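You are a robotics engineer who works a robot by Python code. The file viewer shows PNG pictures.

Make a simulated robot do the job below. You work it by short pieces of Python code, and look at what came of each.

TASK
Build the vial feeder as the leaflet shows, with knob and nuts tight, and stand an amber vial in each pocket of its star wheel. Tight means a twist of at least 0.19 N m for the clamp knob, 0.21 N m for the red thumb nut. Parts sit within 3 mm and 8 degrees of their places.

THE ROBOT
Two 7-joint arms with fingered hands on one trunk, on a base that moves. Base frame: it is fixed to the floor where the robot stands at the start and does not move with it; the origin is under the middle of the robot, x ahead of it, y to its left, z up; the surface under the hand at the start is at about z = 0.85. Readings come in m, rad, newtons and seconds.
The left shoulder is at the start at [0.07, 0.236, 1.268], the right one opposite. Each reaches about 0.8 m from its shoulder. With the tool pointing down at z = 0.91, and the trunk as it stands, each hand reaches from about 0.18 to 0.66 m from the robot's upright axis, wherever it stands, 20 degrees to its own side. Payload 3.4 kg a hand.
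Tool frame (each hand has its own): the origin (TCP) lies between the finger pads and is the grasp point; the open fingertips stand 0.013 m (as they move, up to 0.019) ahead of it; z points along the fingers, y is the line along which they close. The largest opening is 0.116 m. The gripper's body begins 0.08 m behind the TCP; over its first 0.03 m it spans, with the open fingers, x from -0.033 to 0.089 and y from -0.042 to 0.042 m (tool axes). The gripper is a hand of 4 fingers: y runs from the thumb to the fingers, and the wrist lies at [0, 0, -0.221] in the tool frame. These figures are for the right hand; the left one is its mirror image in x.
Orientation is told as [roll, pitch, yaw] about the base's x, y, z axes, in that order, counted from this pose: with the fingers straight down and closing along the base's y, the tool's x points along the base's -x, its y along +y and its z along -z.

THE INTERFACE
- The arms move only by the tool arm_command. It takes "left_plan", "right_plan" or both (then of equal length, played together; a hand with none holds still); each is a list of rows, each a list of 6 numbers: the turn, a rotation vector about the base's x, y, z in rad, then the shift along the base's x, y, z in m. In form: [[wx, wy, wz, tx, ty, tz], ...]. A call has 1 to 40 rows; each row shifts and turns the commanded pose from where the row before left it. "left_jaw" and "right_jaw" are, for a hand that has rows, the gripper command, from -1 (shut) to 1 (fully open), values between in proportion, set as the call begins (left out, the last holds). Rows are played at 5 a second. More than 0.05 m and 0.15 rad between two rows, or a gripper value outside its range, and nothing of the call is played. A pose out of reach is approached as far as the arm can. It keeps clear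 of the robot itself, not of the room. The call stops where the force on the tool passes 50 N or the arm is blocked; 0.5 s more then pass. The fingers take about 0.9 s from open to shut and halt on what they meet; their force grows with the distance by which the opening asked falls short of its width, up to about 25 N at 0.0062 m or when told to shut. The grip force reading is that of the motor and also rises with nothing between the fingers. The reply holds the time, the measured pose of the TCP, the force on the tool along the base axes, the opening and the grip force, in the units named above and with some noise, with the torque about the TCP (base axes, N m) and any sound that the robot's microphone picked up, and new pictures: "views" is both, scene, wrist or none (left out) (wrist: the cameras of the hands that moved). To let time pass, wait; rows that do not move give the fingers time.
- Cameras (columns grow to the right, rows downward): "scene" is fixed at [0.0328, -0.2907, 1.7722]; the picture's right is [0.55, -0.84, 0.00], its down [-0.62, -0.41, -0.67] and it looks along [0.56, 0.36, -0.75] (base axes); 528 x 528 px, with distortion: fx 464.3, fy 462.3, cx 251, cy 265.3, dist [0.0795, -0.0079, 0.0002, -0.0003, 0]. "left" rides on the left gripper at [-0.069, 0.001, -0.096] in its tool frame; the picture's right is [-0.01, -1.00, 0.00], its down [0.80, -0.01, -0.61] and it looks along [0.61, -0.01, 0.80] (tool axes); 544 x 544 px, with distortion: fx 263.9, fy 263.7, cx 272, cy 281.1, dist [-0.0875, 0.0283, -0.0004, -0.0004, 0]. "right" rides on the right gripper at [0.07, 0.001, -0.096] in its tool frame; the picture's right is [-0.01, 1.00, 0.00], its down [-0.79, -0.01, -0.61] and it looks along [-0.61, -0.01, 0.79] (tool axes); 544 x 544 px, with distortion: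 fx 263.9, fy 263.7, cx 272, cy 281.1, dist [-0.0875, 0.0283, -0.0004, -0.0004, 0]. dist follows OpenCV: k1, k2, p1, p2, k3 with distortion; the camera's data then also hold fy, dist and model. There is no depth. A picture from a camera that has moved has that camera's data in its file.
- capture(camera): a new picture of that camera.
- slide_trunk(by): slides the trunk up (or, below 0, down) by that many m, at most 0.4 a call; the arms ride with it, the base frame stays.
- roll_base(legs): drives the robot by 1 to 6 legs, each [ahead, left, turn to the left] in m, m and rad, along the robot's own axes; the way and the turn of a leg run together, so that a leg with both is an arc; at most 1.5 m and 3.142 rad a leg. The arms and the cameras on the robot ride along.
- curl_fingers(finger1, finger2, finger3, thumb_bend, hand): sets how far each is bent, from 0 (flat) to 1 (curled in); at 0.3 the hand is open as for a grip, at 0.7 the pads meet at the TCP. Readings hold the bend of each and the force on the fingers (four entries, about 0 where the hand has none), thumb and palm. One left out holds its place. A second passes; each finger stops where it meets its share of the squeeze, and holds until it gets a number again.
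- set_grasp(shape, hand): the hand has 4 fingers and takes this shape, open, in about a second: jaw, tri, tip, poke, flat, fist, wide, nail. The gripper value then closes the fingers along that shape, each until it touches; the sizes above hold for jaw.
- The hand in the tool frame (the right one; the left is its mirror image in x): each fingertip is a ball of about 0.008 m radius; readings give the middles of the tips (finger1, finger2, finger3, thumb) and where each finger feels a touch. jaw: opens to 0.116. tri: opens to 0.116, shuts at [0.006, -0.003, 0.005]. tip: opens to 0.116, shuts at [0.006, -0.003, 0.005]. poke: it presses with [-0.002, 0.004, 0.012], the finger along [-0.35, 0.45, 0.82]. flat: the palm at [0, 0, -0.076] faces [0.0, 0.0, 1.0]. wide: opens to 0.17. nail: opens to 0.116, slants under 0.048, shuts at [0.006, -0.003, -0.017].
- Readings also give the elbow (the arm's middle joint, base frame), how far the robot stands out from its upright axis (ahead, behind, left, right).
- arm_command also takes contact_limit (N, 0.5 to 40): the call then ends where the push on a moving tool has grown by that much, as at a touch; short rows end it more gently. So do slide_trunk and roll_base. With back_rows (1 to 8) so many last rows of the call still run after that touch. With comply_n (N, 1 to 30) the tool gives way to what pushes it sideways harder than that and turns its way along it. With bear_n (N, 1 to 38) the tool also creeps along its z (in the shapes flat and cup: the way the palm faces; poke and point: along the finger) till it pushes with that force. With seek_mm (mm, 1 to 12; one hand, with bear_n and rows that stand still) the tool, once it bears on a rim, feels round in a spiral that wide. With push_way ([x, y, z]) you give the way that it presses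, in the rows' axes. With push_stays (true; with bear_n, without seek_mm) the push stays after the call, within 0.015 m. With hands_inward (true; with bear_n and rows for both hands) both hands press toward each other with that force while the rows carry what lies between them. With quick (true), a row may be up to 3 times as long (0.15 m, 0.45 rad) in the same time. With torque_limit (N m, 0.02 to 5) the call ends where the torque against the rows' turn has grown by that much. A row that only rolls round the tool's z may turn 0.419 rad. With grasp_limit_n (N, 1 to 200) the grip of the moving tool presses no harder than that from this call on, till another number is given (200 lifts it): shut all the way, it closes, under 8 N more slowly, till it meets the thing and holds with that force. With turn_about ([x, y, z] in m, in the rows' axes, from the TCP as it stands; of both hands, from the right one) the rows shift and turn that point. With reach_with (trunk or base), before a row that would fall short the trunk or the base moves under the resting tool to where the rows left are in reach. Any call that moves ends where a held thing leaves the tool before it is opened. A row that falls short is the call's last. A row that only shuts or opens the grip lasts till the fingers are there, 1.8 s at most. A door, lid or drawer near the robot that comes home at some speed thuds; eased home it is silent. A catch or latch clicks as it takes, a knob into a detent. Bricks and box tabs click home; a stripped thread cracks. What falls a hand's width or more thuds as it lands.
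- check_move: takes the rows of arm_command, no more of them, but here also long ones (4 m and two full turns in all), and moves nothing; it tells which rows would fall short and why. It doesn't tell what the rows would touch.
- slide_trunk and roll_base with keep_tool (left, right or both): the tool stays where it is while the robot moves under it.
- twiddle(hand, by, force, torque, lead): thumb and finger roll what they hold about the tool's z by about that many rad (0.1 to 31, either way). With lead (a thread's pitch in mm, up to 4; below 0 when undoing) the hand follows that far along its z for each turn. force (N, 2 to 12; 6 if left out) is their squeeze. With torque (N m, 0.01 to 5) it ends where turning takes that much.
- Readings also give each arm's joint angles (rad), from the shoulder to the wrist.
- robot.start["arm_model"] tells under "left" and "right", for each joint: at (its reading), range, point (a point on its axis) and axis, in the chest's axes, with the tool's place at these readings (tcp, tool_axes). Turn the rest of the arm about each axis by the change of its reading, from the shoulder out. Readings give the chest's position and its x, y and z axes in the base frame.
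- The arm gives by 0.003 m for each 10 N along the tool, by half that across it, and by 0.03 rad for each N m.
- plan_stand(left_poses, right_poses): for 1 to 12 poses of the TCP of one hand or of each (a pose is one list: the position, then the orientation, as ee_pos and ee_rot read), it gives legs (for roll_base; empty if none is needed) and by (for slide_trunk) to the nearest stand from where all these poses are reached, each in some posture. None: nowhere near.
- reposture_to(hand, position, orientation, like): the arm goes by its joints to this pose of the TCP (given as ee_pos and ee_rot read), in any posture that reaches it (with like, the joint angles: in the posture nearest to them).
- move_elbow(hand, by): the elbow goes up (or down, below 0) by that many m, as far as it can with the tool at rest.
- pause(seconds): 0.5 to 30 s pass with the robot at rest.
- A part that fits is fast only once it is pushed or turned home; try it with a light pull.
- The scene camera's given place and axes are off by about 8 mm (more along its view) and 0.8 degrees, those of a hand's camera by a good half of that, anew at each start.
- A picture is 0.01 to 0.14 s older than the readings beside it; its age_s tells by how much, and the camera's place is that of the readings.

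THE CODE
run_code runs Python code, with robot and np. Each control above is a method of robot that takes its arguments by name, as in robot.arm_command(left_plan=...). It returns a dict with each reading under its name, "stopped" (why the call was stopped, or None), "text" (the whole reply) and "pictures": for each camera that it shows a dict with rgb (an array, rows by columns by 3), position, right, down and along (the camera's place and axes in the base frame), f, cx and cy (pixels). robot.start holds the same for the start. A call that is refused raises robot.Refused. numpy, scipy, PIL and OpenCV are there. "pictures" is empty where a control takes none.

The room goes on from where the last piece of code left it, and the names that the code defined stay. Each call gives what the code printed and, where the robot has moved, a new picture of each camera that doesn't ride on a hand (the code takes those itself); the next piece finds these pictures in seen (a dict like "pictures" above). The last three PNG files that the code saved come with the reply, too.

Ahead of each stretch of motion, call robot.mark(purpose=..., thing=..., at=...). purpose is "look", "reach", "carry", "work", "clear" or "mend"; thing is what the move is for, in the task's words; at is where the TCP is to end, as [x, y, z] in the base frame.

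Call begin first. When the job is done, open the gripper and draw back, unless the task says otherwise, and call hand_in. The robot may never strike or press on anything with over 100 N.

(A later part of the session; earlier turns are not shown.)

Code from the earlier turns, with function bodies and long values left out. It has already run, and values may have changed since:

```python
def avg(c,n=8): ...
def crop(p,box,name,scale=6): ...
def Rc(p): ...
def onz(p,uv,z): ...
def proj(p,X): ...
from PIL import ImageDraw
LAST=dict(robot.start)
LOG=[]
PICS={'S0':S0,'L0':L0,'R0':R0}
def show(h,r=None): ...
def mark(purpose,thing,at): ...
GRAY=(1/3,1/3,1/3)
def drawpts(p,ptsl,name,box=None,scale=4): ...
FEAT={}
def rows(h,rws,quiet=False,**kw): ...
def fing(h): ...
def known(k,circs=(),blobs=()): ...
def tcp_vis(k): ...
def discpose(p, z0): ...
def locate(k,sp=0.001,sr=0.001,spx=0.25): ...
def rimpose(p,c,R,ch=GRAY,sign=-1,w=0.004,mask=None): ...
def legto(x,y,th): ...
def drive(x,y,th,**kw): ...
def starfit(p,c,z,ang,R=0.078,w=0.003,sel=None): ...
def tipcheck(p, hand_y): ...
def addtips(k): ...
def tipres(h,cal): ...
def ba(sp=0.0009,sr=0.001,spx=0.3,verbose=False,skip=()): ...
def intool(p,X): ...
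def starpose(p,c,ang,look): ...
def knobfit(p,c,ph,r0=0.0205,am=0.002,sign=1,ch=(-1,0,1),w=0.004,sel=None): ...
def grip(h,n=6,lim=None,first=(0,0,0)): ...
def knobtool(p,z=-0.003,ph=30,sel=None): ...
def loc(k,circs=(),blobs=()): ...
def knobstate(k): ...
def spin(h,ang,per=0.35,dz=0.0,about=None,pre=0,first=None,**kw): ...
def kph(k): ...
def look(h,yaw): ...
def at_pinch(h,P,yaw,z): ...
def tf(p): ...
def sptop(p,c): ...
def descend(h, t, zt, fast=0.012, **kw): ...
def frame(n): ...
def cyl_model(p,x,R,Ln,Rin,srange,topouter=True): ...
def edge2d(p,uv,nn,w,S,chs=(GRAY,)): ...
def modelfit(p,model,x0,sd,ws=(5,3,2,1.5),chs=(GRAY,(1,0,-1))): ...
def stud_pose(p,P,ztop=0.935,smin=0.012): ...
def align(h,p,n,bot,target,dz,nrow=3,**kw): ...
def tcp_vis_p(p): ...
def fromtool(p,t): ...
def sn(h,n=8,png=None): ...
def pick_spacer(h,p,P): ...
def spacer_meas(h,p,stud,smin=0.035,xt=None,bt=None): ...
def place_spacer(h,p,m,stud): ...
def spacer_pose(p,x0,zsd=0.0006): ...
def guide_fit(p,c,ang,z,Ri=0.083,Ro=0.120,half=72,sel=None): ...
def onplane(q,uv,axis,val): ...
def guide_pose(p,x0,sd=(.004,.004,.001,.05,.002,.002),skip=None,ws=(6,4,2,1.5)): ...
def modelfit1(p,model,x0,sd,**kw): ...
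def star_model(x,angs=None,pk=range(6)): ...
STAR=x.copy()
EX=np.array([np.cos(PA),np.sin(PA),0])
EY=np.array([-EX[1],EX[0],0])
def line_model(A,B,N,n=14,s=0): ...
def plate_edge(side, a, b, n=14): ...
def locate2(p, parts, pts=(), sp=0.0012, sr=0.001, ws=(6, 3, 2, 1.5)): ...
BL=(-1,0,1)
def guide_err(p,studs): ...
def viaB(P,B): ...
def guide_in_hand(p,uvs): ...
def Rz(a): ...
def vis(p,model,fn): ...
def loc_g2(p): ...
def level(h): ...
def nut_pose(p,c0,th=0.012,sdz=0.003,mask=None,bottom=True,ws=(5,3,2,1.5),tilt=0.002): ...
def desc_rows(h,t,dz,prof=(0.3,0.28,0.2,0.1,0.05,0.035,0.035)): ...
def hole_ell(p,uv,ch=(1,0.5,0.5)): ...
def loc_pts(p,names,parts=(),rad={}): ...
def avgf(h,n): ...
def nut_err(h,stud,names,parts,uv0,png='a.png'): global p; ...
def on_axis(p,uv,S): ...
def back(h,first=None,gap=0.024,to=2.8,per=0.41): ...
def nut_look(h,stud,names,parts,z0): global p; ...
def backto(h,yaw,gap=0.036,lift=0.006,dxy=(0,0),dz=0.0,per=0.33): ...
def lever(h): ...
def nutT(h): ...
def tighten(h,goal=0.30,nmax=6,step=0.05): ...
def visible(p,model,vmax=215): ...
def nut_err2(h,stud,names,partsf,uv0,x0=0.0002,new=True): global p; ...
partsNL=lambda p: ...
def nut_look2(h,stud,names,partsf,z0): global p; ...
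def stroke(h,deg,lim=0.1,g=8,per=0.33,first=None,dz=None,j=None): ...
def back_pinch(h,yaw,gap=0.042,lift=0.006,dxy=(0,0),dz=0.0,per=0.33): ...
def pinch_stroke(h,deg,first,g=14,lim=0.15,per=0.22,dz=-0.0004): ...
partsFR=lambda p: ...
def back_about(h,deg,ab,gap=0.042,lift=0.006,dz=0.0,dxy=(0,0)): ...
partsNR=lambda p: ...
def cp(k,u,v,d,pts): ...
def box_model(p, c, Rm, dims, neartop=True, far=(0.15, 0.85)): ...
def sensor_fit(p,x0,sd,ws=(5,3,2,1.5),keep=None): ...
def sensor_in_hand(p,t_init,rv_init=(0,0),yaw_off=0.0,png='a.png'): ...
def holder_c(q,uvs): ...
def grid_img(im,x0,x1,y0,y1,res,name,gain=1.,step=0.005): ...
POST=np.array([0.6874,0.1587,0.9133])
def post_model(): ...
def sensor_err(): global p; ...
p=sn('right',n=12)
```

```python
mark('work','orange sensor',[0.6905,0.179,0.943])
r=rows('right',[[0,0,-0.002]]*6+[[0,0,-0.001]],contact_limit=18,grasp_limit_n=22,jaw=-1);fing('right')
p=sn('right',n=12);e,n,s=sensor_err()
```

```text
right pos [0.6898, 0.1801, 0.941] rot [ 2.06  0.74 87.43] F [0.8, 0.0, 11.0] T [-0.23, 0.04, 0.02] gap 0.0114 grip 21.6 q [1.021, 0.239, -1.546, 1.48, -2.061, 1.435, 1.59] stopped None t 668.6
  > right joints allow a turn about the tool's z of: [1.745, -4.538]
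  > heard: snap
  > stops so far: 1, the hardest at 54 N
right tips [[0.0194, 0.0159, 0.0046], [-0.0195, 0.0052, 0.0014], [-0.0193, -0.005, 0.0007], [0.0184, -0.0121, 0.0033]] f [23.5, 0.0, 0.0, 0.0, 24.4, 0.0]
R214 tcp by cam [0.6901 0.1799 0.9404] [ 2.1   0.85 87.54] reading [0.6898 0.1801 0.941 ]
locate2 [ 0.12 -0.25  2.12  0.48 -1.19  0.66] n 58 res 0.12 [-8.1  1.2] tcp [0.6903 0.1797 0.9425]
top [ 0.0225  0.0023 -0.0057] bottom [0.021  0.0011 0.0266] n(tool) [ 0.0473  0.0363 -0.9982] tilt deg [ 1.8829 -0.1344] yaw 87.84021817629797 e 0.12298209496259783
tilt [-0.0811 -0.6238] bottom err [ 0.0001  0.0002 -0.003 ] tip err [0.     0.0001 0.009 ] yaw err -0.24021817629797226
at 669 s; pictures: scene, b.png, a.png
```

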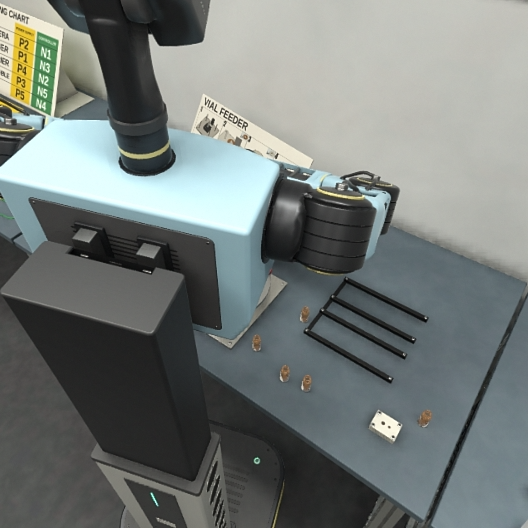

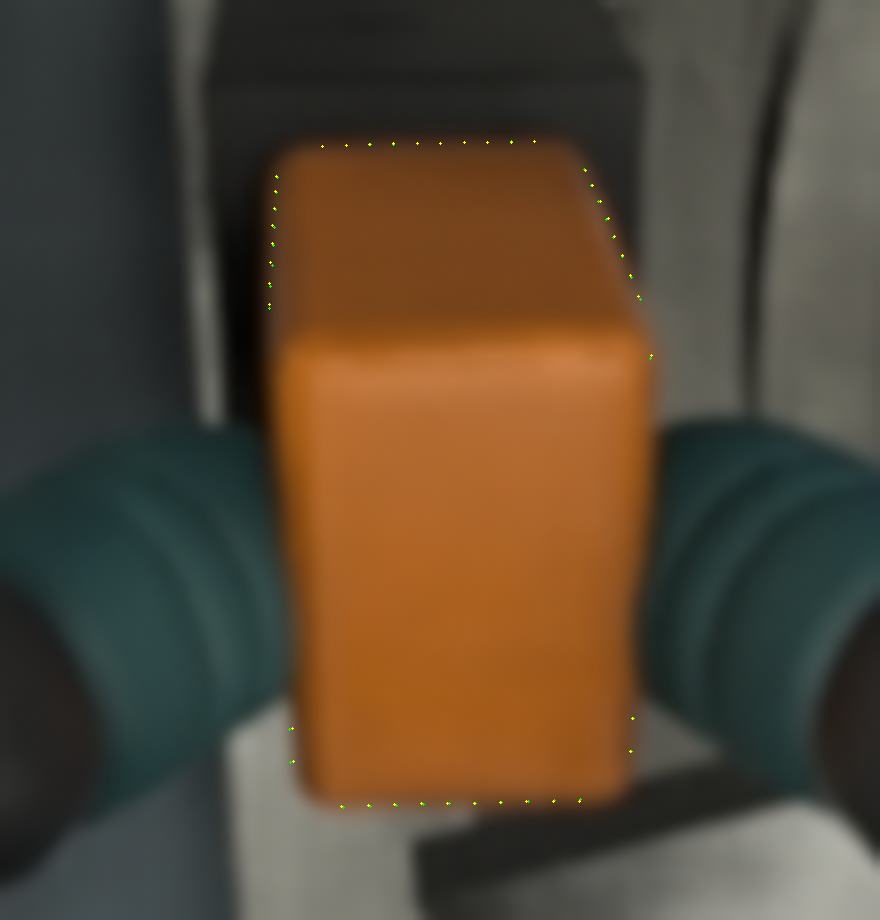

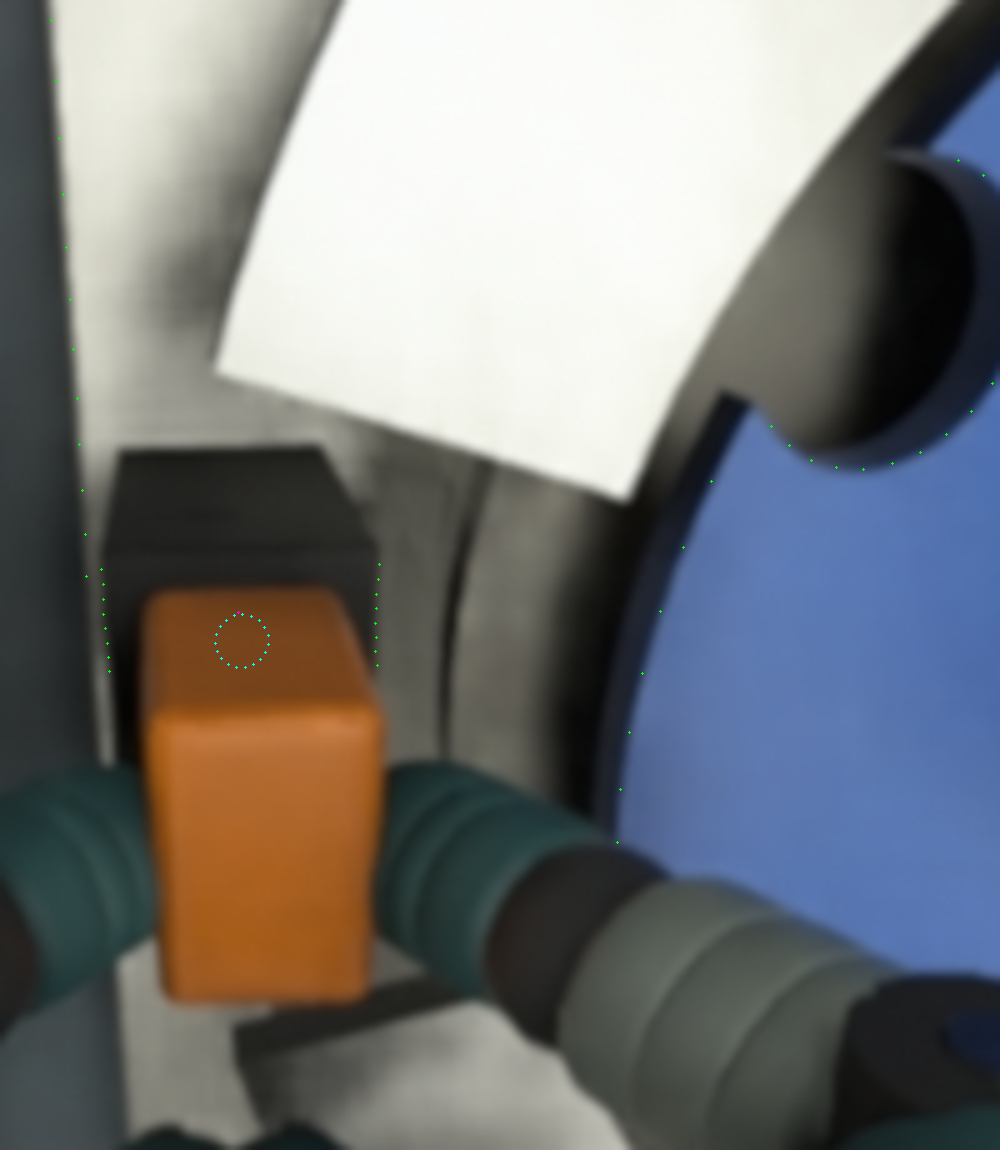

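```python
r=rows('right',[[0,0,0.003],[0,0,0.002],[0,0,0.0012],[0,0,0],[0,0,0]]);fing('right');print(r.get('right_mean force'))
p=sn('right',n=12);e,n,s=sensor_err()
```

```text
right pos [0.6894, 0.1796, 0.9416] rot [ 2.12  0.52 87.49] F [1.8, 1.6, -3.0] T [0.03, -0.03, 0.03] gap 0.0114 grip 22.2 q [1.021, 0.248, -1.545, 1.496, -2.063, 1.433, 1.595] stopped None t 669.6
  > right joints allow a turn about the tool's z of: [1.745, -4.538]
  > stops so far: 1, the hardest at 54 N
right tips [[0.0194, 0.0159, 0.0046], [-0.0195, 0.0052, 0.0014], [-0.0193, -0.005, 0.0007], [0.0191, -0.011, 0.0035]] f [21.4, 0.0, 0.0, 0.1, 22.4, 0.1]
[0.69, 1.32, -2.32]
R215 tcp by cam [0.6896 0.1788 0.9417] [ 2.24  0.62 87.58] reading [0.6894 0.1796 0.9416]
locate2 [ 0.46  0.5   0.97  0.33 -2.6   0.4 ] n 58 res 0.13 [-5.5  1.9] tcp [0.6903 0.1793 0.9427]
top [ 0.0223  0.0023 -0.0047] bottom [0.0207 0.0011 0.0277] n(tool) [ 0.0481  0.0351 -0.9982] tilt deg [ 2.1608 -0.0161] yaw 87.88026075737754 e 0.09471007844071187
tilt [ 0.0367 -0.9016] bottom err [ 0.0001  0.0002 -0.002 ] tip err [0.0001 0.     0.0099] yaw err -0.2802607573775475
at 670 s; pictures: scene, b.png, a.png
```

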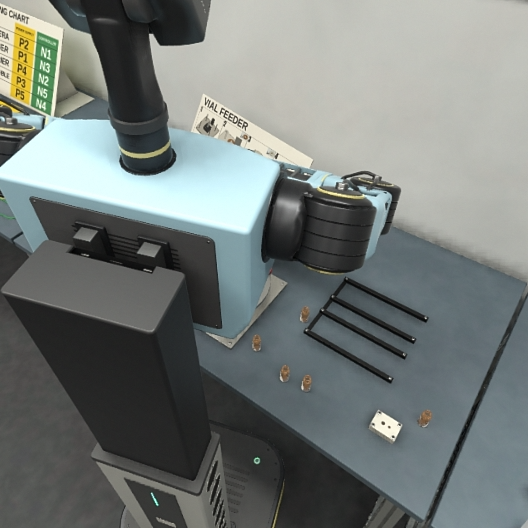

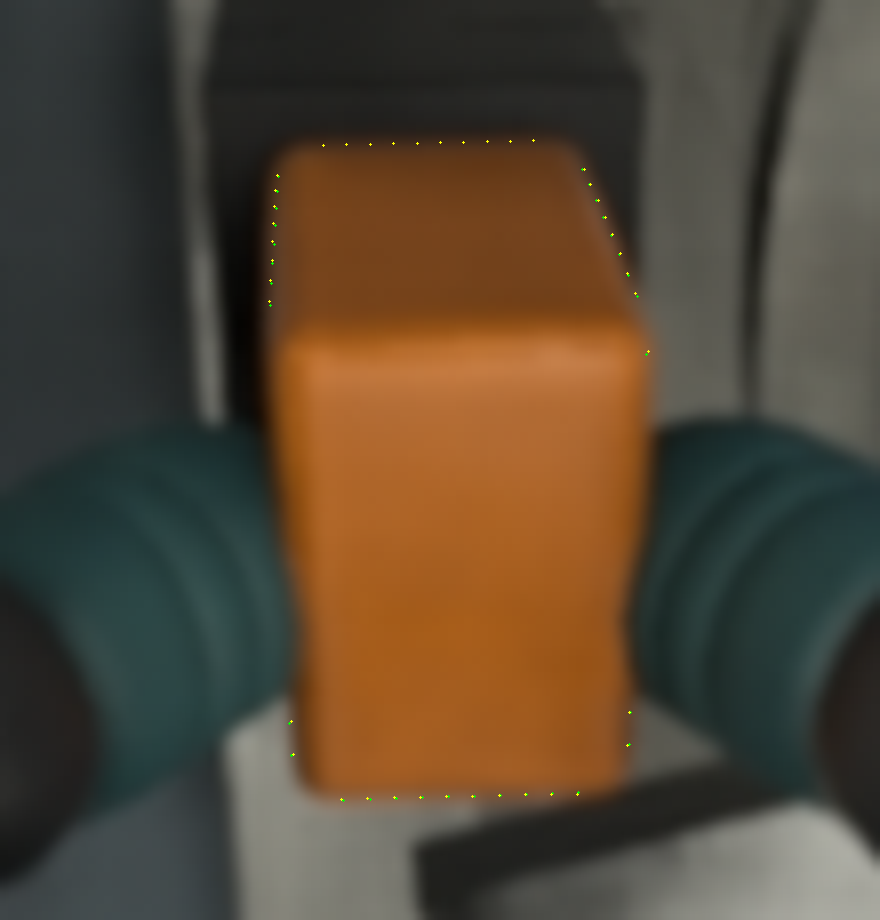

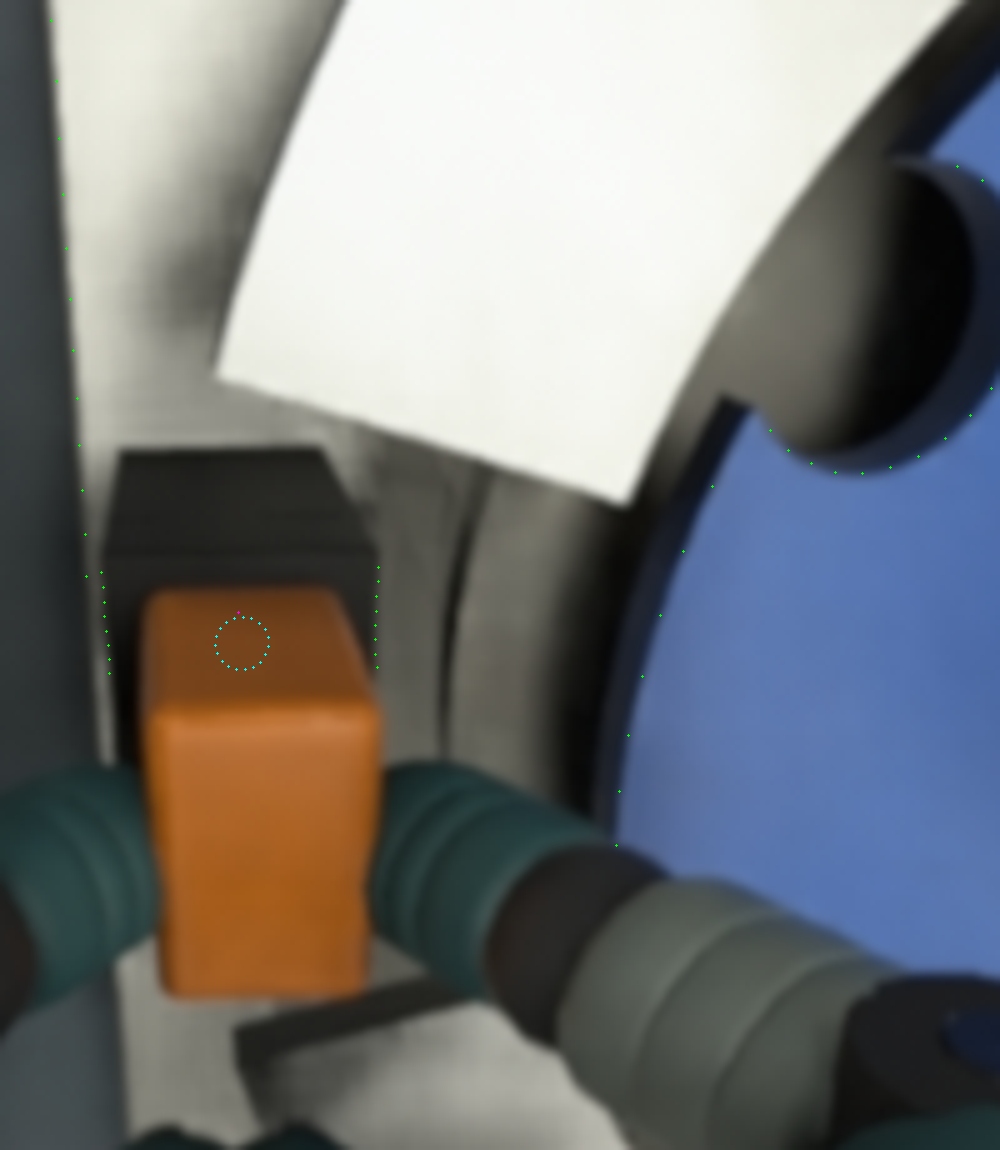

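```python
p=avg('scene',10);PICS['Sv0']=p
from PIL import Image
Image.fromarray(p['rgb']).resize((1056,1056),Image.LANCZOS).save('sc.png')
print(p['position'],p['along'])
print([k for k in PICS if k.startswith('S')])
show('left');show('right')
```

```text
[ 0.0328 -0.2907  1.7722] [ 0.5569  0.3649 -0.7461]
['S0', 'Sv0']
left pos [0.6176, 0.3706, 0.9627] rot [  0.11  -0.11 -92.07] F [-0.5, 0.2, 0.0] T [-0.01, 0.0, 0.01] gap 0.0396 grip 0.0 q [1.112, 0.984, -1.63, 1.984, 1.143, -1.276, 0.757] stopped None t 669.6
right pos [0.6894, 0.1796, 0.9416] rot [ 2.12  0.52 87.49] F [1.8, 1.6, -3.0] T [0.03, -0.03, 0.03] gap 0.0114 grip 22.2 q [1.021, 0.248, -1.545, 1.496, -2.063, 1.433, 1.595] stopped None t 669.6
at 670 s; pictures: sc.png
```

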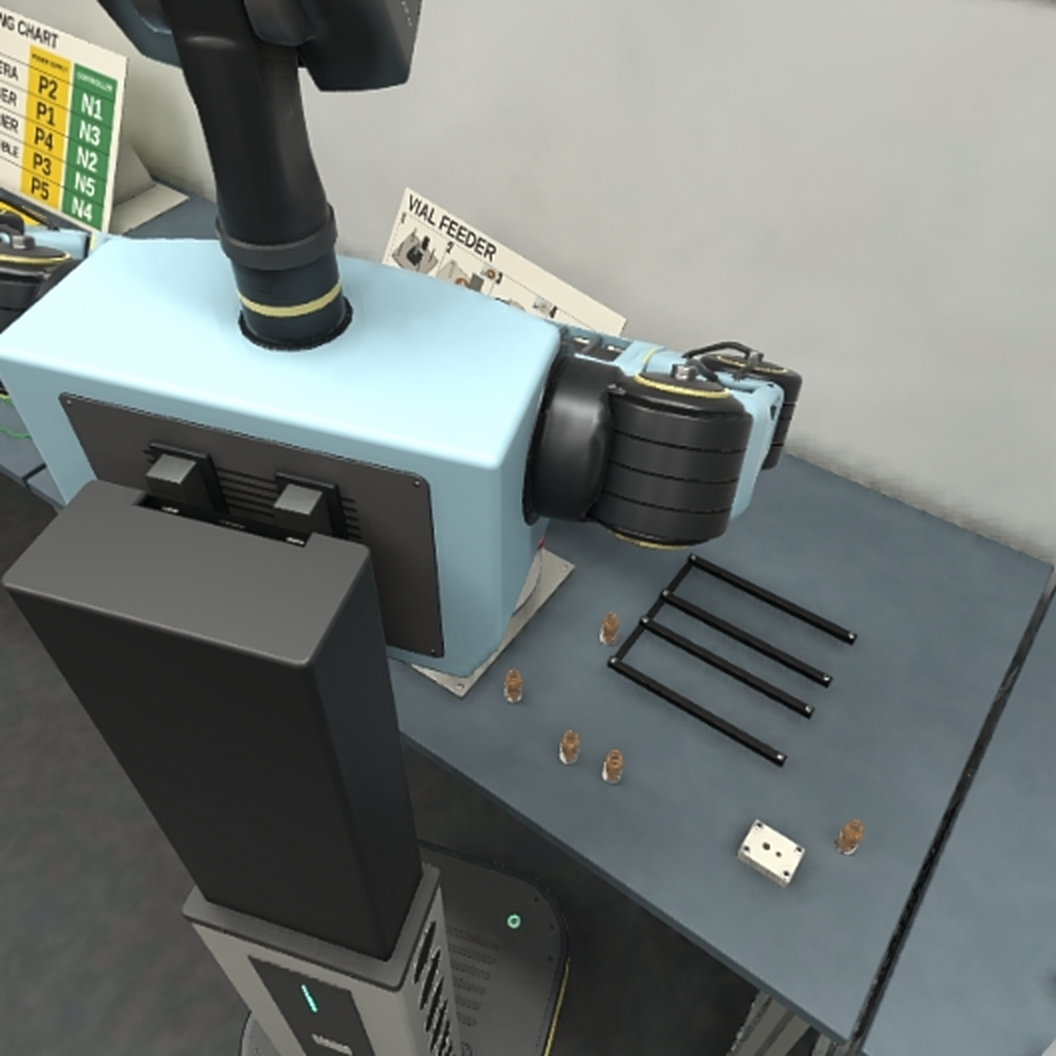

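```python
crop(p,(235,295,445,445),'c1.png',5)
pl=sn('left',10,'l.png')
crop(pl,(220,150,330,300),'c2.png',7)
```

```text
L216 tcp by cam [0.6171 0.3699 0.9638] [  0.07  -0.09 -92.22] reading [0.6176 0.3706 0.9627]
at 670 s; pictures: c1.png, l.png, c2.png
```

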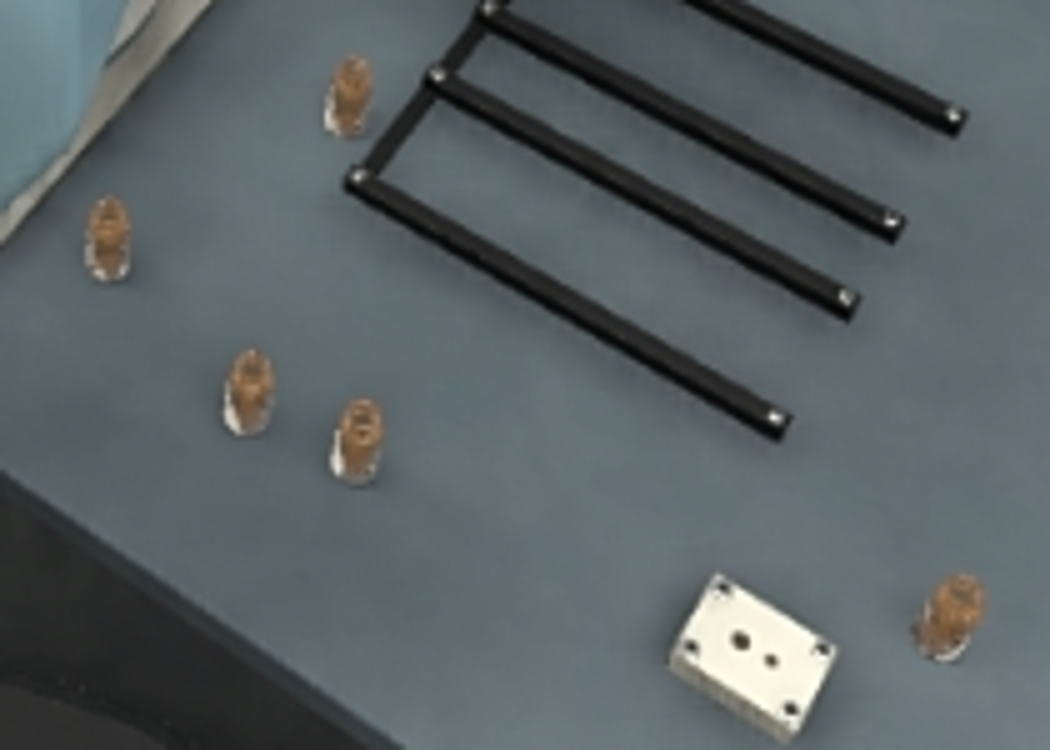

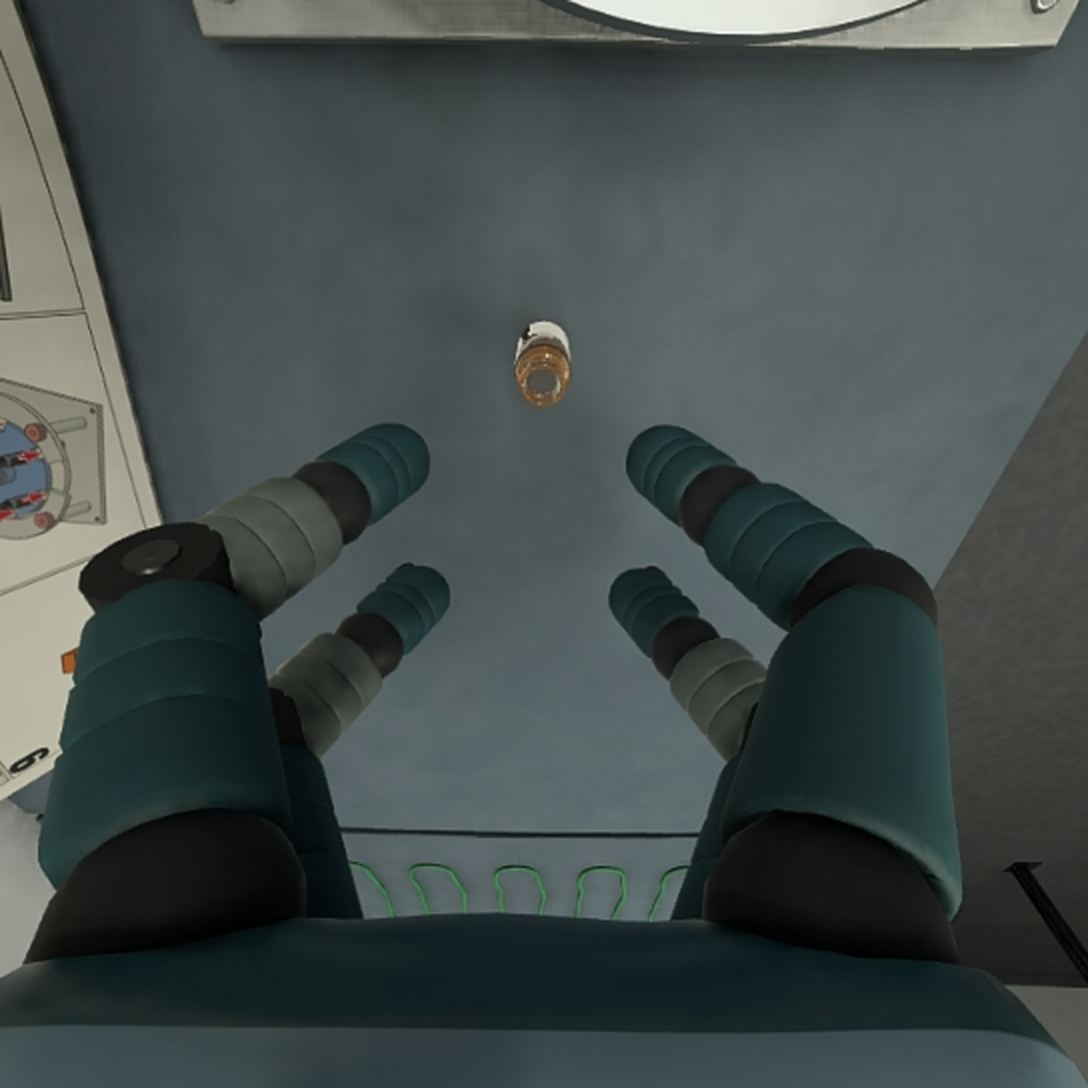

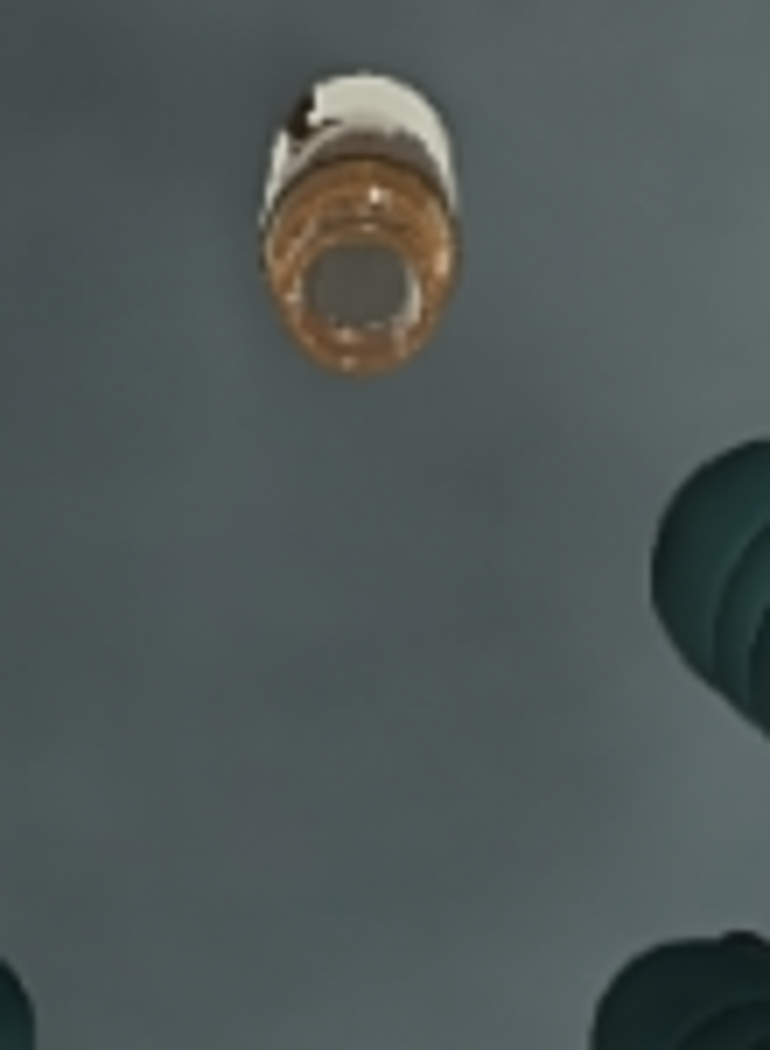

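```python
V={1:(0.617,0.35),2:(0.628,-0.04),3:(0.498,0.008),4:(0.465,-0.08),5:(0.472,-0.13),6:(0.535,-0.365)}
cands=[]
for k,q in PICS.items():
    if 'h' not in q: continue
    for i,v in V.items():
        X=np.array([v[0],v[1],0.873]);c=(X-q['position'])@Rc(q)
        if c[2]<0.05: continue
        if np.hypot(c[0],c[1])/c[2]>1.25: continue
        uv=proj(q,X)[0]
        if not(25<uv[0]<519 and 25<uv[1]<290): continue
        d=np.linalg.norm(c);el=np.degrees(np.arcsin((q['position'][2]-X[2])/d))
        cands.append((k,i,c[2],el,uv))
print(len(cands))
sel=sorted([c for c in cands if c[3]<52],key=lambda c:c[2])
tiles=[];seenk=[]
for c in sel:
    q=PICS[c[0]]
    if any(np.linalg.norm(PICS[s[0]]['position']-q['position'])<0.015 and s[1]==c[1] for s in seenk): continue
    seenk.append(c)
print([(c[0],c[1],round(c[2],3),round(c[3])) for c in seenk[:30]])
W=Image.new('RGB',(6*210,4*210))
for j,c in enumerate(seenk[:24]):
    u,v=np.round(c[4]).astype(int);im=Image.fromarray(PICS[c[0]]['rgb']).crop((u-42,v-42,u+42,v+42)).resize((210,210),Image.BICUBIC)
    ImageDraw.Draw(im).text((2,2),'%s V%d'%(c[0],c[1]),fill=(255,255,0));W.paste(im,(j%6*210,j//6*210))
W.save('t.png')
```

```text
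121
[('L17', 1, np.float64(0.148), 45), ('R106', 6, np.float64(0.149), 47), ('L37', 1, np.float64(0.165), 44), ('R196', 4, np.float64(0.172), 45), ('R110', 3, np.float64(0.172), 48), ('L158', 1, np.float64(0.175), 50), ('R187', 2, np.float64(0.177), 50), ('L148', 1, np.float64(0.178), 48), ('R185', 2, np.float64(0.185), 47), ('R190', 2, np.float64(0.19), 48), ('L142', 1, np.float64(0.195), 50), ('R109', 2, np.float64(0.197), 49), ('R116', 3, np.float64(0.199), 50), ('L20', 1, np.float64(0.204), 44), ('L7', 1, np.float64(0.207), 39), ('L21', 3, np.float64(0.211), 44), ('L7', 2, np.float64(0.212), 36), ('L20', 3, np.float64(0.224), 45), ('L9', 1, np.float64(0.226), 42), ('R179', 2, np.float64(0.228), 45), ('L9', 2, np.float64(0.231), 40), ('R125', 3, np.float64(0.236), 51), ('R116', 4, np.float64(0.239), 38), ('R13', 2, np.float64(0.248), 50), ('R116', 2, np.float64(0.259), 51), ('R113', 5, np.float64(0.266), 37), ('L1', 2, np.float64(0.368), 37), ('R4', 1, np.float64(0.398), 44), ('R5', 1, np.float64(0.425), 39)]
at 670 s; pictures: t.png
```

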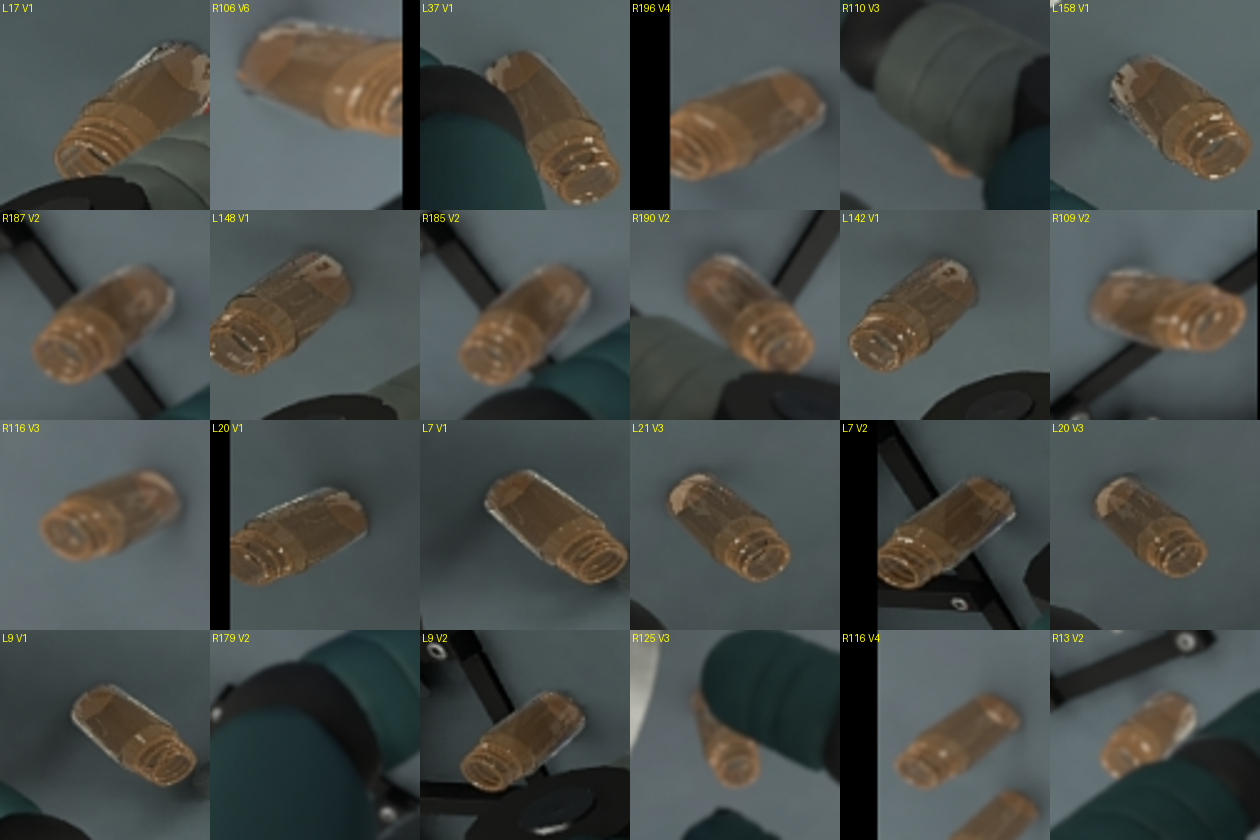

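```python
def vial_model(p,x,g,parts='tsb',smax=None):
    # x: top xyz, tilt a,b ; g: R,Rn,H,hs (depth of shoulder under the top)
    R,Rn,H,hs=g;top=x[:3];a,b,n=frame(np.array([x[3],x[4],1.]));C=[];N=[]
    v=p['position']-top;v=v-(v@n)*n;D=np.linalg.norm(v);u=v/D;w=np.cross(n,u)
    if 't' in parts:
        for t in np.linspace(np.pi-1.2,np.pi+1.2,17):
            e=np.cos(t)*u+np.sin(t)*w;C.append(top+Rn*e);N.append(e)
    th=np.arccos(min(R/D,0.99))
    if 's' in parts:
        for sg in [-1,1]:
            e=np.cos(th)*u+sg*np.sin(th)*w
            for s in np.linspace(hs,H-0.003,12): C.append(top-s*n+R*e);N.append(e)
    if 'b' in parts:
        for t in np.linspace(-1.1,1.1,17):
            e=np.cos(t)*u+np.sin(t)*w;C.append(top-H*n+R*e);N.append(e)
    return np.array(C),np.array(N),np.zeros(len(C))
W=Image.new('RGB',(4*320,2*320));res=[]
for j,(k,i) in enumerate([('L158',1),('L142',1),('L7',1),('L21',3),('L20',3),('L9',1),('L9',2),('L216',1)]):
    q=PICS[k]
    m=lambda x:vial_model(q,np.r_[x[0],x[1],0.851+x[4],0,0],(x[2],x[3],x[4],0.016))
    x,E,e,M=modelfit(q,m,[V[i][0],V[i][1],0.0095,0.008,0.045],np.array([.003,.003,.001,.001,.003]),ws=(6,4,3,2,1.5))
    print(k,i,np.round(x,4),round(e,2))
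    u,v=np.round(M.mean(0)).astype(int);drawpts(q,[E,M],'t.png',(u-40,v-40,u+40,v+40),4);W.paste(Image.open('t.png'),(j%4*320,j//4*320))
W.save('t.png')
```

```text
L158 1 [0.6156 0.3586 0.009  0.0069 0.0432] 0.2
L142 1 [0.6197 0.352  0.0061 0.0057 0.0443] 0.32
L7 1 [0.6175 0.3613 0.0099 0.0069 0.0433] 0.13
L21 3 [0.4976 0.01   0.0092 0.0071 0.043 ] 0.13
L20 3 [0.4974 0.0099 0.0093 0.0071 0.0429] 0.1
L9 1 [0.6172 0.3598 0.0091 0.0074 0.0436] 0.22
L9 2 [ 0.6312 -0.0436  0.0098  0.0066  0.0429] 0.14
L216 1 [0.6147 0.3582 0.0094 0.0056 0.036 ] 0.23
at 670 s; pictures: t.png
```

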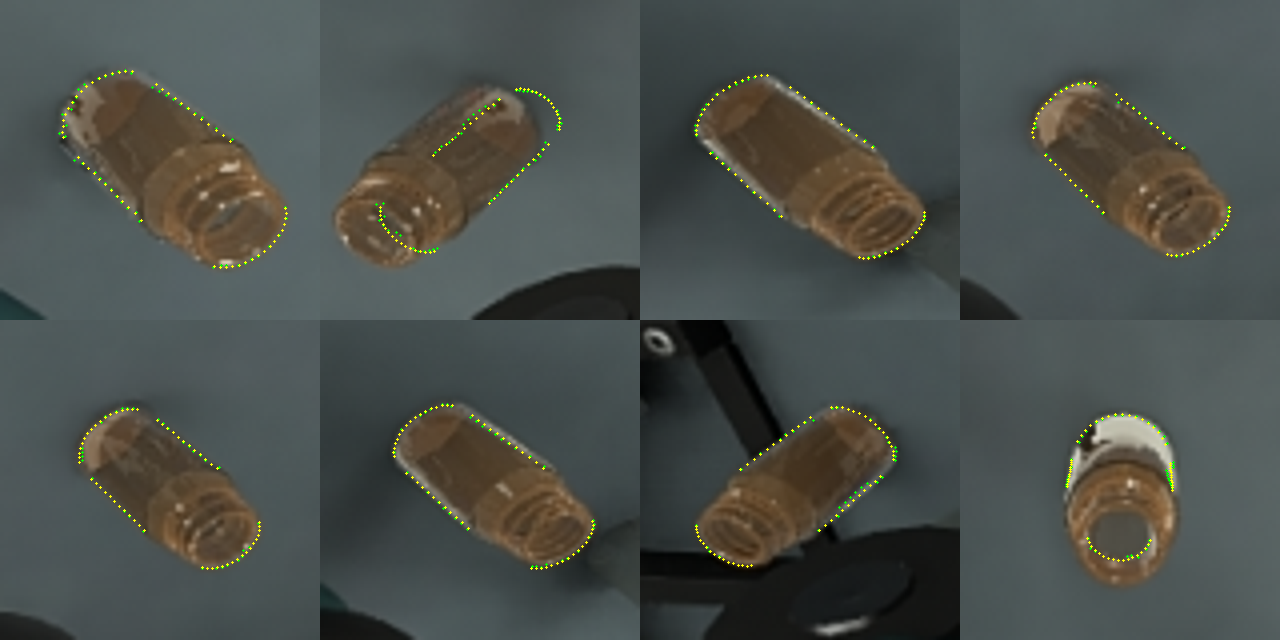

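```python
W=Image.new('RGB',(3*480,480))
t=np.linspace(0,2*np.pi,48,endpoint=False);ring=lambda c,r:np.c_[c[0]+r*np.cos(t),c[1]+r*np.sin(t),c[2]+0*t]
for j,(k,c) in enumerate([('L7',(0.6175,0.3613)),('L158',(0.6156,0.3586)),('L216',(0.6147,0.3582))]):
    q=PICS[k]
    m=lambda x:vial_model(q,np.r_[x[0],x[1],0.851+x[4],0,0],(x[2],x[3],x[4],0.016))
    x,E,e,M=modelfit(q,m,[c[0],c[1],0.0099,0.007,0.043],np.array([.003,.003,.0001,.0003,.001]),ws=(2,1.5,1.5))
    print(k,np.round(x,4),e)
    zt=0.851+x[4]
    u,v=np.round(M.mean(0)).astype(int)
    drawpts(q,[proj(q,ring([x[0],x[1],zt],0.007)),proj(q,ring([x[0],x[1],zt-0.013],0.01)),proj(q,ring([x[0],x[1],0.851],0.01))],'t.png',(u-40,v-40,u+40,v+40),6);W.paste(Image.open('t.png'),(j*480,0))
W.save('t.png')
```

```text
L7 [0.6175 0.3613 0.0099 0.0068 0.0433] 0.11340994892109879
L158 [0.6156 0.3585 0.009  0.0069 0.0432] 0.1793943725233379
L216 [0.6144 0.3588 0.0098 0.0071 0.0425] 0.12602568306980014
at 670 s; pictures: t.png
```

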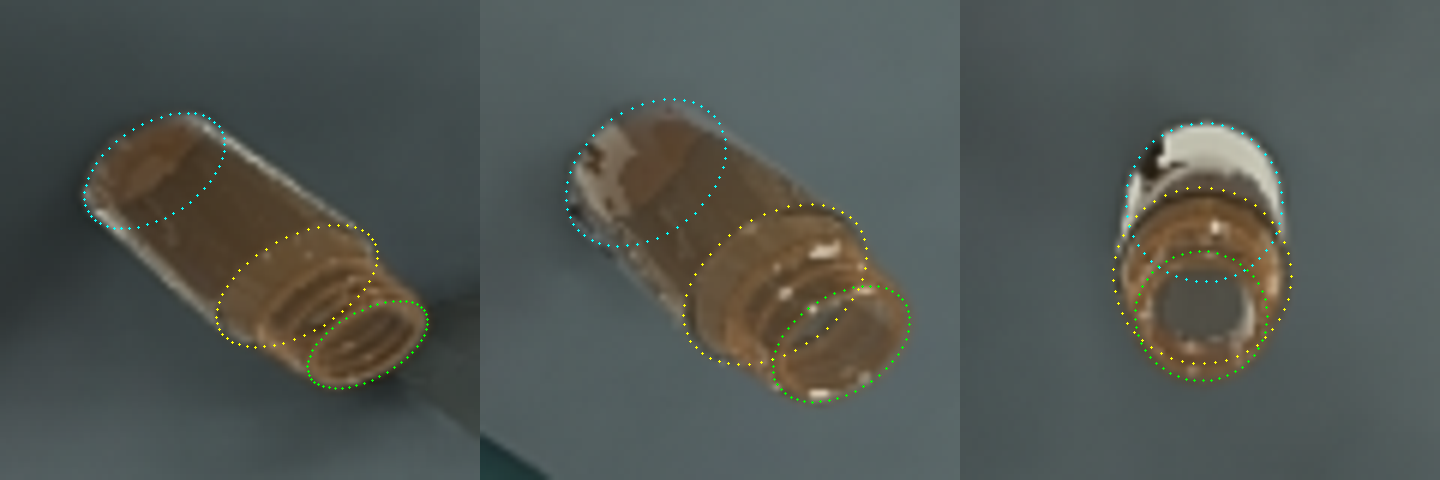

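```python
G=(0.0099,0.0070,0.0428,0.016);ZT=0.851+G[2]
def vfit(q,c,ws=(5,3,2,1.5),zsd=0.0007,z=ZT,parts='tsb'):
    m=lambda x:vial_model(q,np.r_[x,0,0],G,parts)
    return modelfit(q,m,[c[0],c[1],z],np.array([.004,.004,zsd]),ws=ws)
V.update({1:(0.6144,0.3588),2:(0.631,-0.0435),3:(0.4975,0.010)})
for i in [2,3,4,5,6]:
    out=[]
    for c in sorted([c for c in cands if c[1]==i],key=lambda c:c[2])[:9]:
        x,E,e,M=vfit(PICS[c[0]],V[i],ws=(7,5,3,2,1.5));out.append('%s %s %.2f'%(c[0],np.round(x,4),e))
    print(i,out)
ps=PICS['Sv0']
for i,uv in zip([2,3,4,5,6],[(352,75),(110,215),(252,370),(363,420),(962,595)]):
    print(i,onz(ps,(235+uv[0]/5-.5,295+uv[1]/5-.5),ZT))
for r in LOG[::-1]:
    pass
print([k for k in LAST.keys()])
for h in ['left','right']: fing(h)
n=0
for i,r in enumerate(LOG):
    for h in ['left','right']:
        if 0.012<r.get(h+'_gripper_opening',r.get(h+'_opening',0))<0.02 and n<0: print(i,h)
```

```text
2 ['R124 [ 0.6303 -0.0417  0.8945] 0.18', 'R123 [ 0.629  -0.0418  0.8936] 0.17', 'R183 [ 0.6301 -0.0432  0.8919] 0.11', 'R121 [ 0.629  -0.0421  0.8945] 0.20', 'R125 [ 0.629  -0.0418  0.8934] 0.18', 'R187 [ 0.63   -0.0442  0.8925] 0.11', 'R185 [ 0.6305 -0.0441  0.8925] 0.15', 'R186 [ 0.6307 -0.0442  0.8925] 0.18', 'R184 [ 0.6305 -0.0442  0.8925] 0.17']
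3 ['R205 [0.5004 0.0109 0.8921] 0.21', 'R198 [0.5007 0.0113 0.893 ] 0.11', 'R202 [0.5005 0.0112 0.8931] 0.13', 'R201 [0.5007 0.0114 0.8935] 0.18', 'R199 [0.5007 0.011  0.8938] 0.21', 'R200 [0.5008 0.0107 0.8936] 0.24', 'R110 [0.4971 0.0135 0.8966] 0.38', 'R197 [0.5005 0.0112 0.8947] 0.13', 'R196 [0.5007 0.0112 0.8946] 0.13']
4 ['R196 [ 0.4711 -0.086   0.8913] 0.26', 'R11 [ 0.4662 -0.0807  0.8906] 0.14', 'R12 [ 0.4657 -0.0801  0.891 ] 0.16', 'R13 [ 0.4731 -0.0797  0.8745] 0.14', 'R116 [ 0.4659 -0.0855  0.8902] 0.17', 'R0 [ 0.4667 -0.0797  0.8831] 0.07', 'R1 [ 0.4902 -0.0583  0.8415] 0.14']
5 ['R111 [ 0.4732 -0.1287  0.884 ] 0.22', 'Rs2 [ 0.4732 -0.1287  0.884 ] 0.22', 'R13 [ 0.4768 -0.1328  0.8895] 0.14', 'R113 [ 0.4688 -0.1399  0.8895] 0.18', 'R0 [ 0.4727 -0.136   0.8655] 0.07', 'R1 [ 0.5027 -0.1128  0.8296] 0.15']
6 ['R209 [ 0.5465 -0.3641  0.8777] 0.54', 'R208 [ 0.5409 -0.3654  0.8845] 0.44', 'R210 [ 0.5472 -0.3641  0.8684] 0.27', 'R207 [ 0.5362 -0.361   0.894 ] 0.21', 'R106 [ 0.548  -0.3756  0.8765] 0.27', 'Rs1 [ 0.548  -0.3756  0.8765] 0.27', 'R0 [ 0.5435 -0.3746  0.8777] 0.15', 'R1 [ 0.557 -0.372  0.869] 0.20']
2 [ 0.6413 -0.0423  0.8938]
3 [0.5146 0.0103 0.8938]
4 [ 0.4828 -0.0813  0.8938]
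5 [ 0.4882 -0.1313  0.8938]
6 [ 0.5516 -0.3597  0.8938]
['stopped', 'text', 'clock', 'left_ee_pos', 'left_ee_rot', 'left_ft_force', 'left_ft_torque', 'left_finger_gap', 'left_grip_force', 'left_shape', 'left_bend', 'left_finger forces', 'left_fingertips', 'left_joint angles', 'left_elbow', 'right_ee_pos', 'right_ee_rot', 'right_ft_force', 'right_ft_torque', 'right_finger_gap', 'right_grip_force', 'right_shape', 'right_bend', 'right_finger forces', 'right_fingertips', 'right_joint angles', 'right_elbow', 'trunk travel left (down, up)', 'robot x, y, heading', 'stands out', 'chest position', 'chest axes', 'pictures', 'arm_model', "left joints allow a turn about the tool's z of", "right joints allow a turn about the tool's z of", 'stopped in row 9 (left hand)', 'left_mean force', 'left_touch', 'right_mean force', 'stopped in row 5 (left hand)', 'stopped in row 13 (left hand)', 'stopped in row 16 (left hand)', 'right_touch', 'stopped in row 11 (right hand)', 'fingers rolled', 'strokes', 'left hand out of reach, approached as far as the arm can', 'stopped in row 22 (left hand)', 'stopped in row 19 (left hand)', 'stopped in row 19 (right hand)', 'stopped in row 9 (right hand)', 'stopped in row 6 (right hand)', 'stopped in row 8 (right hand)', 'stops so far', 'stopped in row 12 (left hand)', 'stopped in row 7 (left hand)', 'stopped in row 20 (left hand)', 'stopped in row 4 (left hand)', 'stopped in row 37 (left hand)', 'stopped in row 4 (right hand)', 'stopped in row 18 (right hand)', 'heard']
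left tips [[-0.0191, 0.0294, 0.0053], [0.019, 0.0275, 0.0042], [0.0192, -0.028, 0.0039], [-0.0187, -0.0279, 0.0055]] f [0.1, 0.1, 0.0, 0.0, 0.1, 0.0]
right tips [[0.0194, 0.0159, 0.0046], [-0.0195, 0.0052, 0.0014], [-0.0193, -0.005, 0.0007], [0.0191, -0.011, 0.0035]] f [21.4, 0.0, 0.0, 0.1, 22.4, 0.1]
at 670 s; pictures: none, as the robot has not moved
```

```python
last=None
for i,r in enumerate(LOG):
    for h in ['left','right']:
        g=r.get(h+'_finger_gap');f=r.get(h+'_finger forces')
        if g is not None and 0.011<g<0.021 and f is not None and max(f)>2:
            key=(h,r[h+'_shape'],round(g,3))
            if key!=last: print(i,key,np.round(np.array(r[h+'_fingertips'])*1000,1).tolist(),f)
            last=key
            
```

```text
21 ('right', 'jaw', 0.02) [[19.3, 16.2, 3.8], [-18.4, 15.8, 4.3], [-18.9, -16.3, 3.2], [19.8, -14.8, 3.8]] [15.3, 15.7, 17.3, 0.0, 15.3, 0.0]
36 ('left', 'tip', 0.02) [[-19.4, 19.2, 5.0], [19.0, 17.6, 4.6], [19.5, -18.0, 3.9], [-18.2, -17.6, 4.5]] [4.6, 4.1, 4.5, 0.0, 6.2, 0.0]
41 ('left', 'tip', 0.021) [[-19.4, 19.5, 4.6], [18.7, 18.5, 4.0], [18.4, -18.2, 5.2], [-18.6, -17.3, 5.0]] [4.0, 3.5, 4.1, 0.1, 5.0, 0.0]
61 ('left', 'tip', 0.012) [[-19.2, 14.1, 4.7], [18.7, 6.1, 5.0], [19.5, -6.1, 4.0], [-18.5, -14.5, 4.4]] [4.4, 0.0, 0.1, 0.1, 4.5, 0.0]
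114 ('left', 'tip', 0.021) [[-18.5, 15.5, 2.7], [19.2, 7.1, 1.0], [19.2, -7.2, 1.1], [-18.5, -16.6, 3.2]] [5.8, 0.1, 0.1, 0.1, 7.1, 0.0]
115 ('left', 'tip', 0.015) [[-18.1, 9.1, 1.8], [18.4, 6.1, 0.7], [18.9, -6.5, 2.5], [-18.6, -10.5, 1.9]] [22.2, 17.9, 0.1, 0.0, 0.0, 0.0]
128 ('left', 'tip', 0.013) [[-18.6, 17.7, 3.9], [18.7, 6.2, 3.9], [19.2, -4.0, 4.1], [-19.1, -19.4, 3.5]] [16.6, 0.0, 0.0, 0.0, 17.3, 0.0]
131 ('left', 'tip', 0.014) [[-18.6, 17.7, 3.9], [18.7, 6.2, 3.9], [19.2, -4.0, 4.1], [-20.5, -17.6, 4.2]] [23.7, 0.0, 0.1, 0.1, 24.8, 0.0]
151 ('left', 'tip', 0.019) [[-18.2, 19.2, 4.1], [19.5, 10.3, 2.3], [19.1, -0.9, 2.2], [-18.3, -19.5, 3.8]] [12.8, 0.0, 0.0, 0.1, 14.0, 0.0]
152 ('left', 'tip', 0.018) [[-19.2, 18.2, 4.4], [18.3, 8.6, 2.2], [18.6, 0.2, 1.3], [-19.7, -18.0, 4.3]] [22.0, 0.0, 0.0, 0.0, 22.7, 0.1]
154 ('left', 'tip', 0.019) [[-19.2, 18.2, 4.4], [18.3, 8.6, 2.2], [18.6, 0.2, 1.3], [-18.9, -19.1, 3.9]] [22.8, 0.0, 0.0, 0.0, 24.3, 0.0]
155 ('left', 'tip', 0.018) [[-19.2, 18.2, 4.4], [18.3, 8.6, 2.2], [18.6, 0.2, 1.3], [-18.9, -19.1, 3.9]] [22.8, 0.0, 0.0, 0.0, 25.3, 0.0]
172 ('right', 'jaw', 0.017) [[18.6, 19.1, 4.3], [-18.7, 6.3, 3.9], [-18.7, -5.3, 4.3], [18.1, -18.9, 3.5]] [11.8, 0.0, 0.0, 0.0, 12.3, 0.0]
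181 ('right', 'jaw', 0.015) [[19.3, 19.7, 4.0], [-18.9, 4.2, 3.9], [-19.0, -5.3, 3.6], [16.9, -18.2, 3.3]] [14.9, 0.0, 0.1, 0.1, 13.6, 0.0]
182 ('right', 'jaw', 0.016) [[19.3, 19.2, 3.8], [-19.5, 4.8, 2.4], [-19.9, -5.3, 2.8], [16.9, -18.2, 3.3]] [22.9, 0.0, 0.1, 0.0, 22.8, 0.0]
201 ('right', 'jaw', 0.015) [[18.5, 17.8, 3.6], [-18.1, 5.3, 3.5], [-19.1, -4.9, 3.5], [18.6, -19.1, 4.2]] [12.6, 0.0, 0.0, 0.0, 14.6, 0.0]
202 ('right', 'jaw', 0.016) [[18.5, 17.8, 3.6], [-18.1, 5.3, 3.5], [-19.1, -4.9, 3.5], [18.6, -19.1, 4.2]] [13.4, 0.0, 0.0, 0.0, 14.9, 0.0]
213 ('right', 'jaw', 0.012) [[19.4, 15.9, 4.6], [-19.5, 5.2, 1.4], [-19.0, -5.6, 1.0], [19.1, -12.1, 4.0]] [14.2, 0.0, 0.0, 0.0, 14.4, 0.0]
218 ('right', 'jaw', 0.011) [[19.4, 15.9, 4.6], [-19.5, 5.2, 1.4], [-19.3, -5.0, 0.7], [18.4, -12.1, 3.3]] [23.5, 0.0, 0.0, 0.0, 24.4, 0.0]
at 670 s; pictures: none, as the robot has not moved
```

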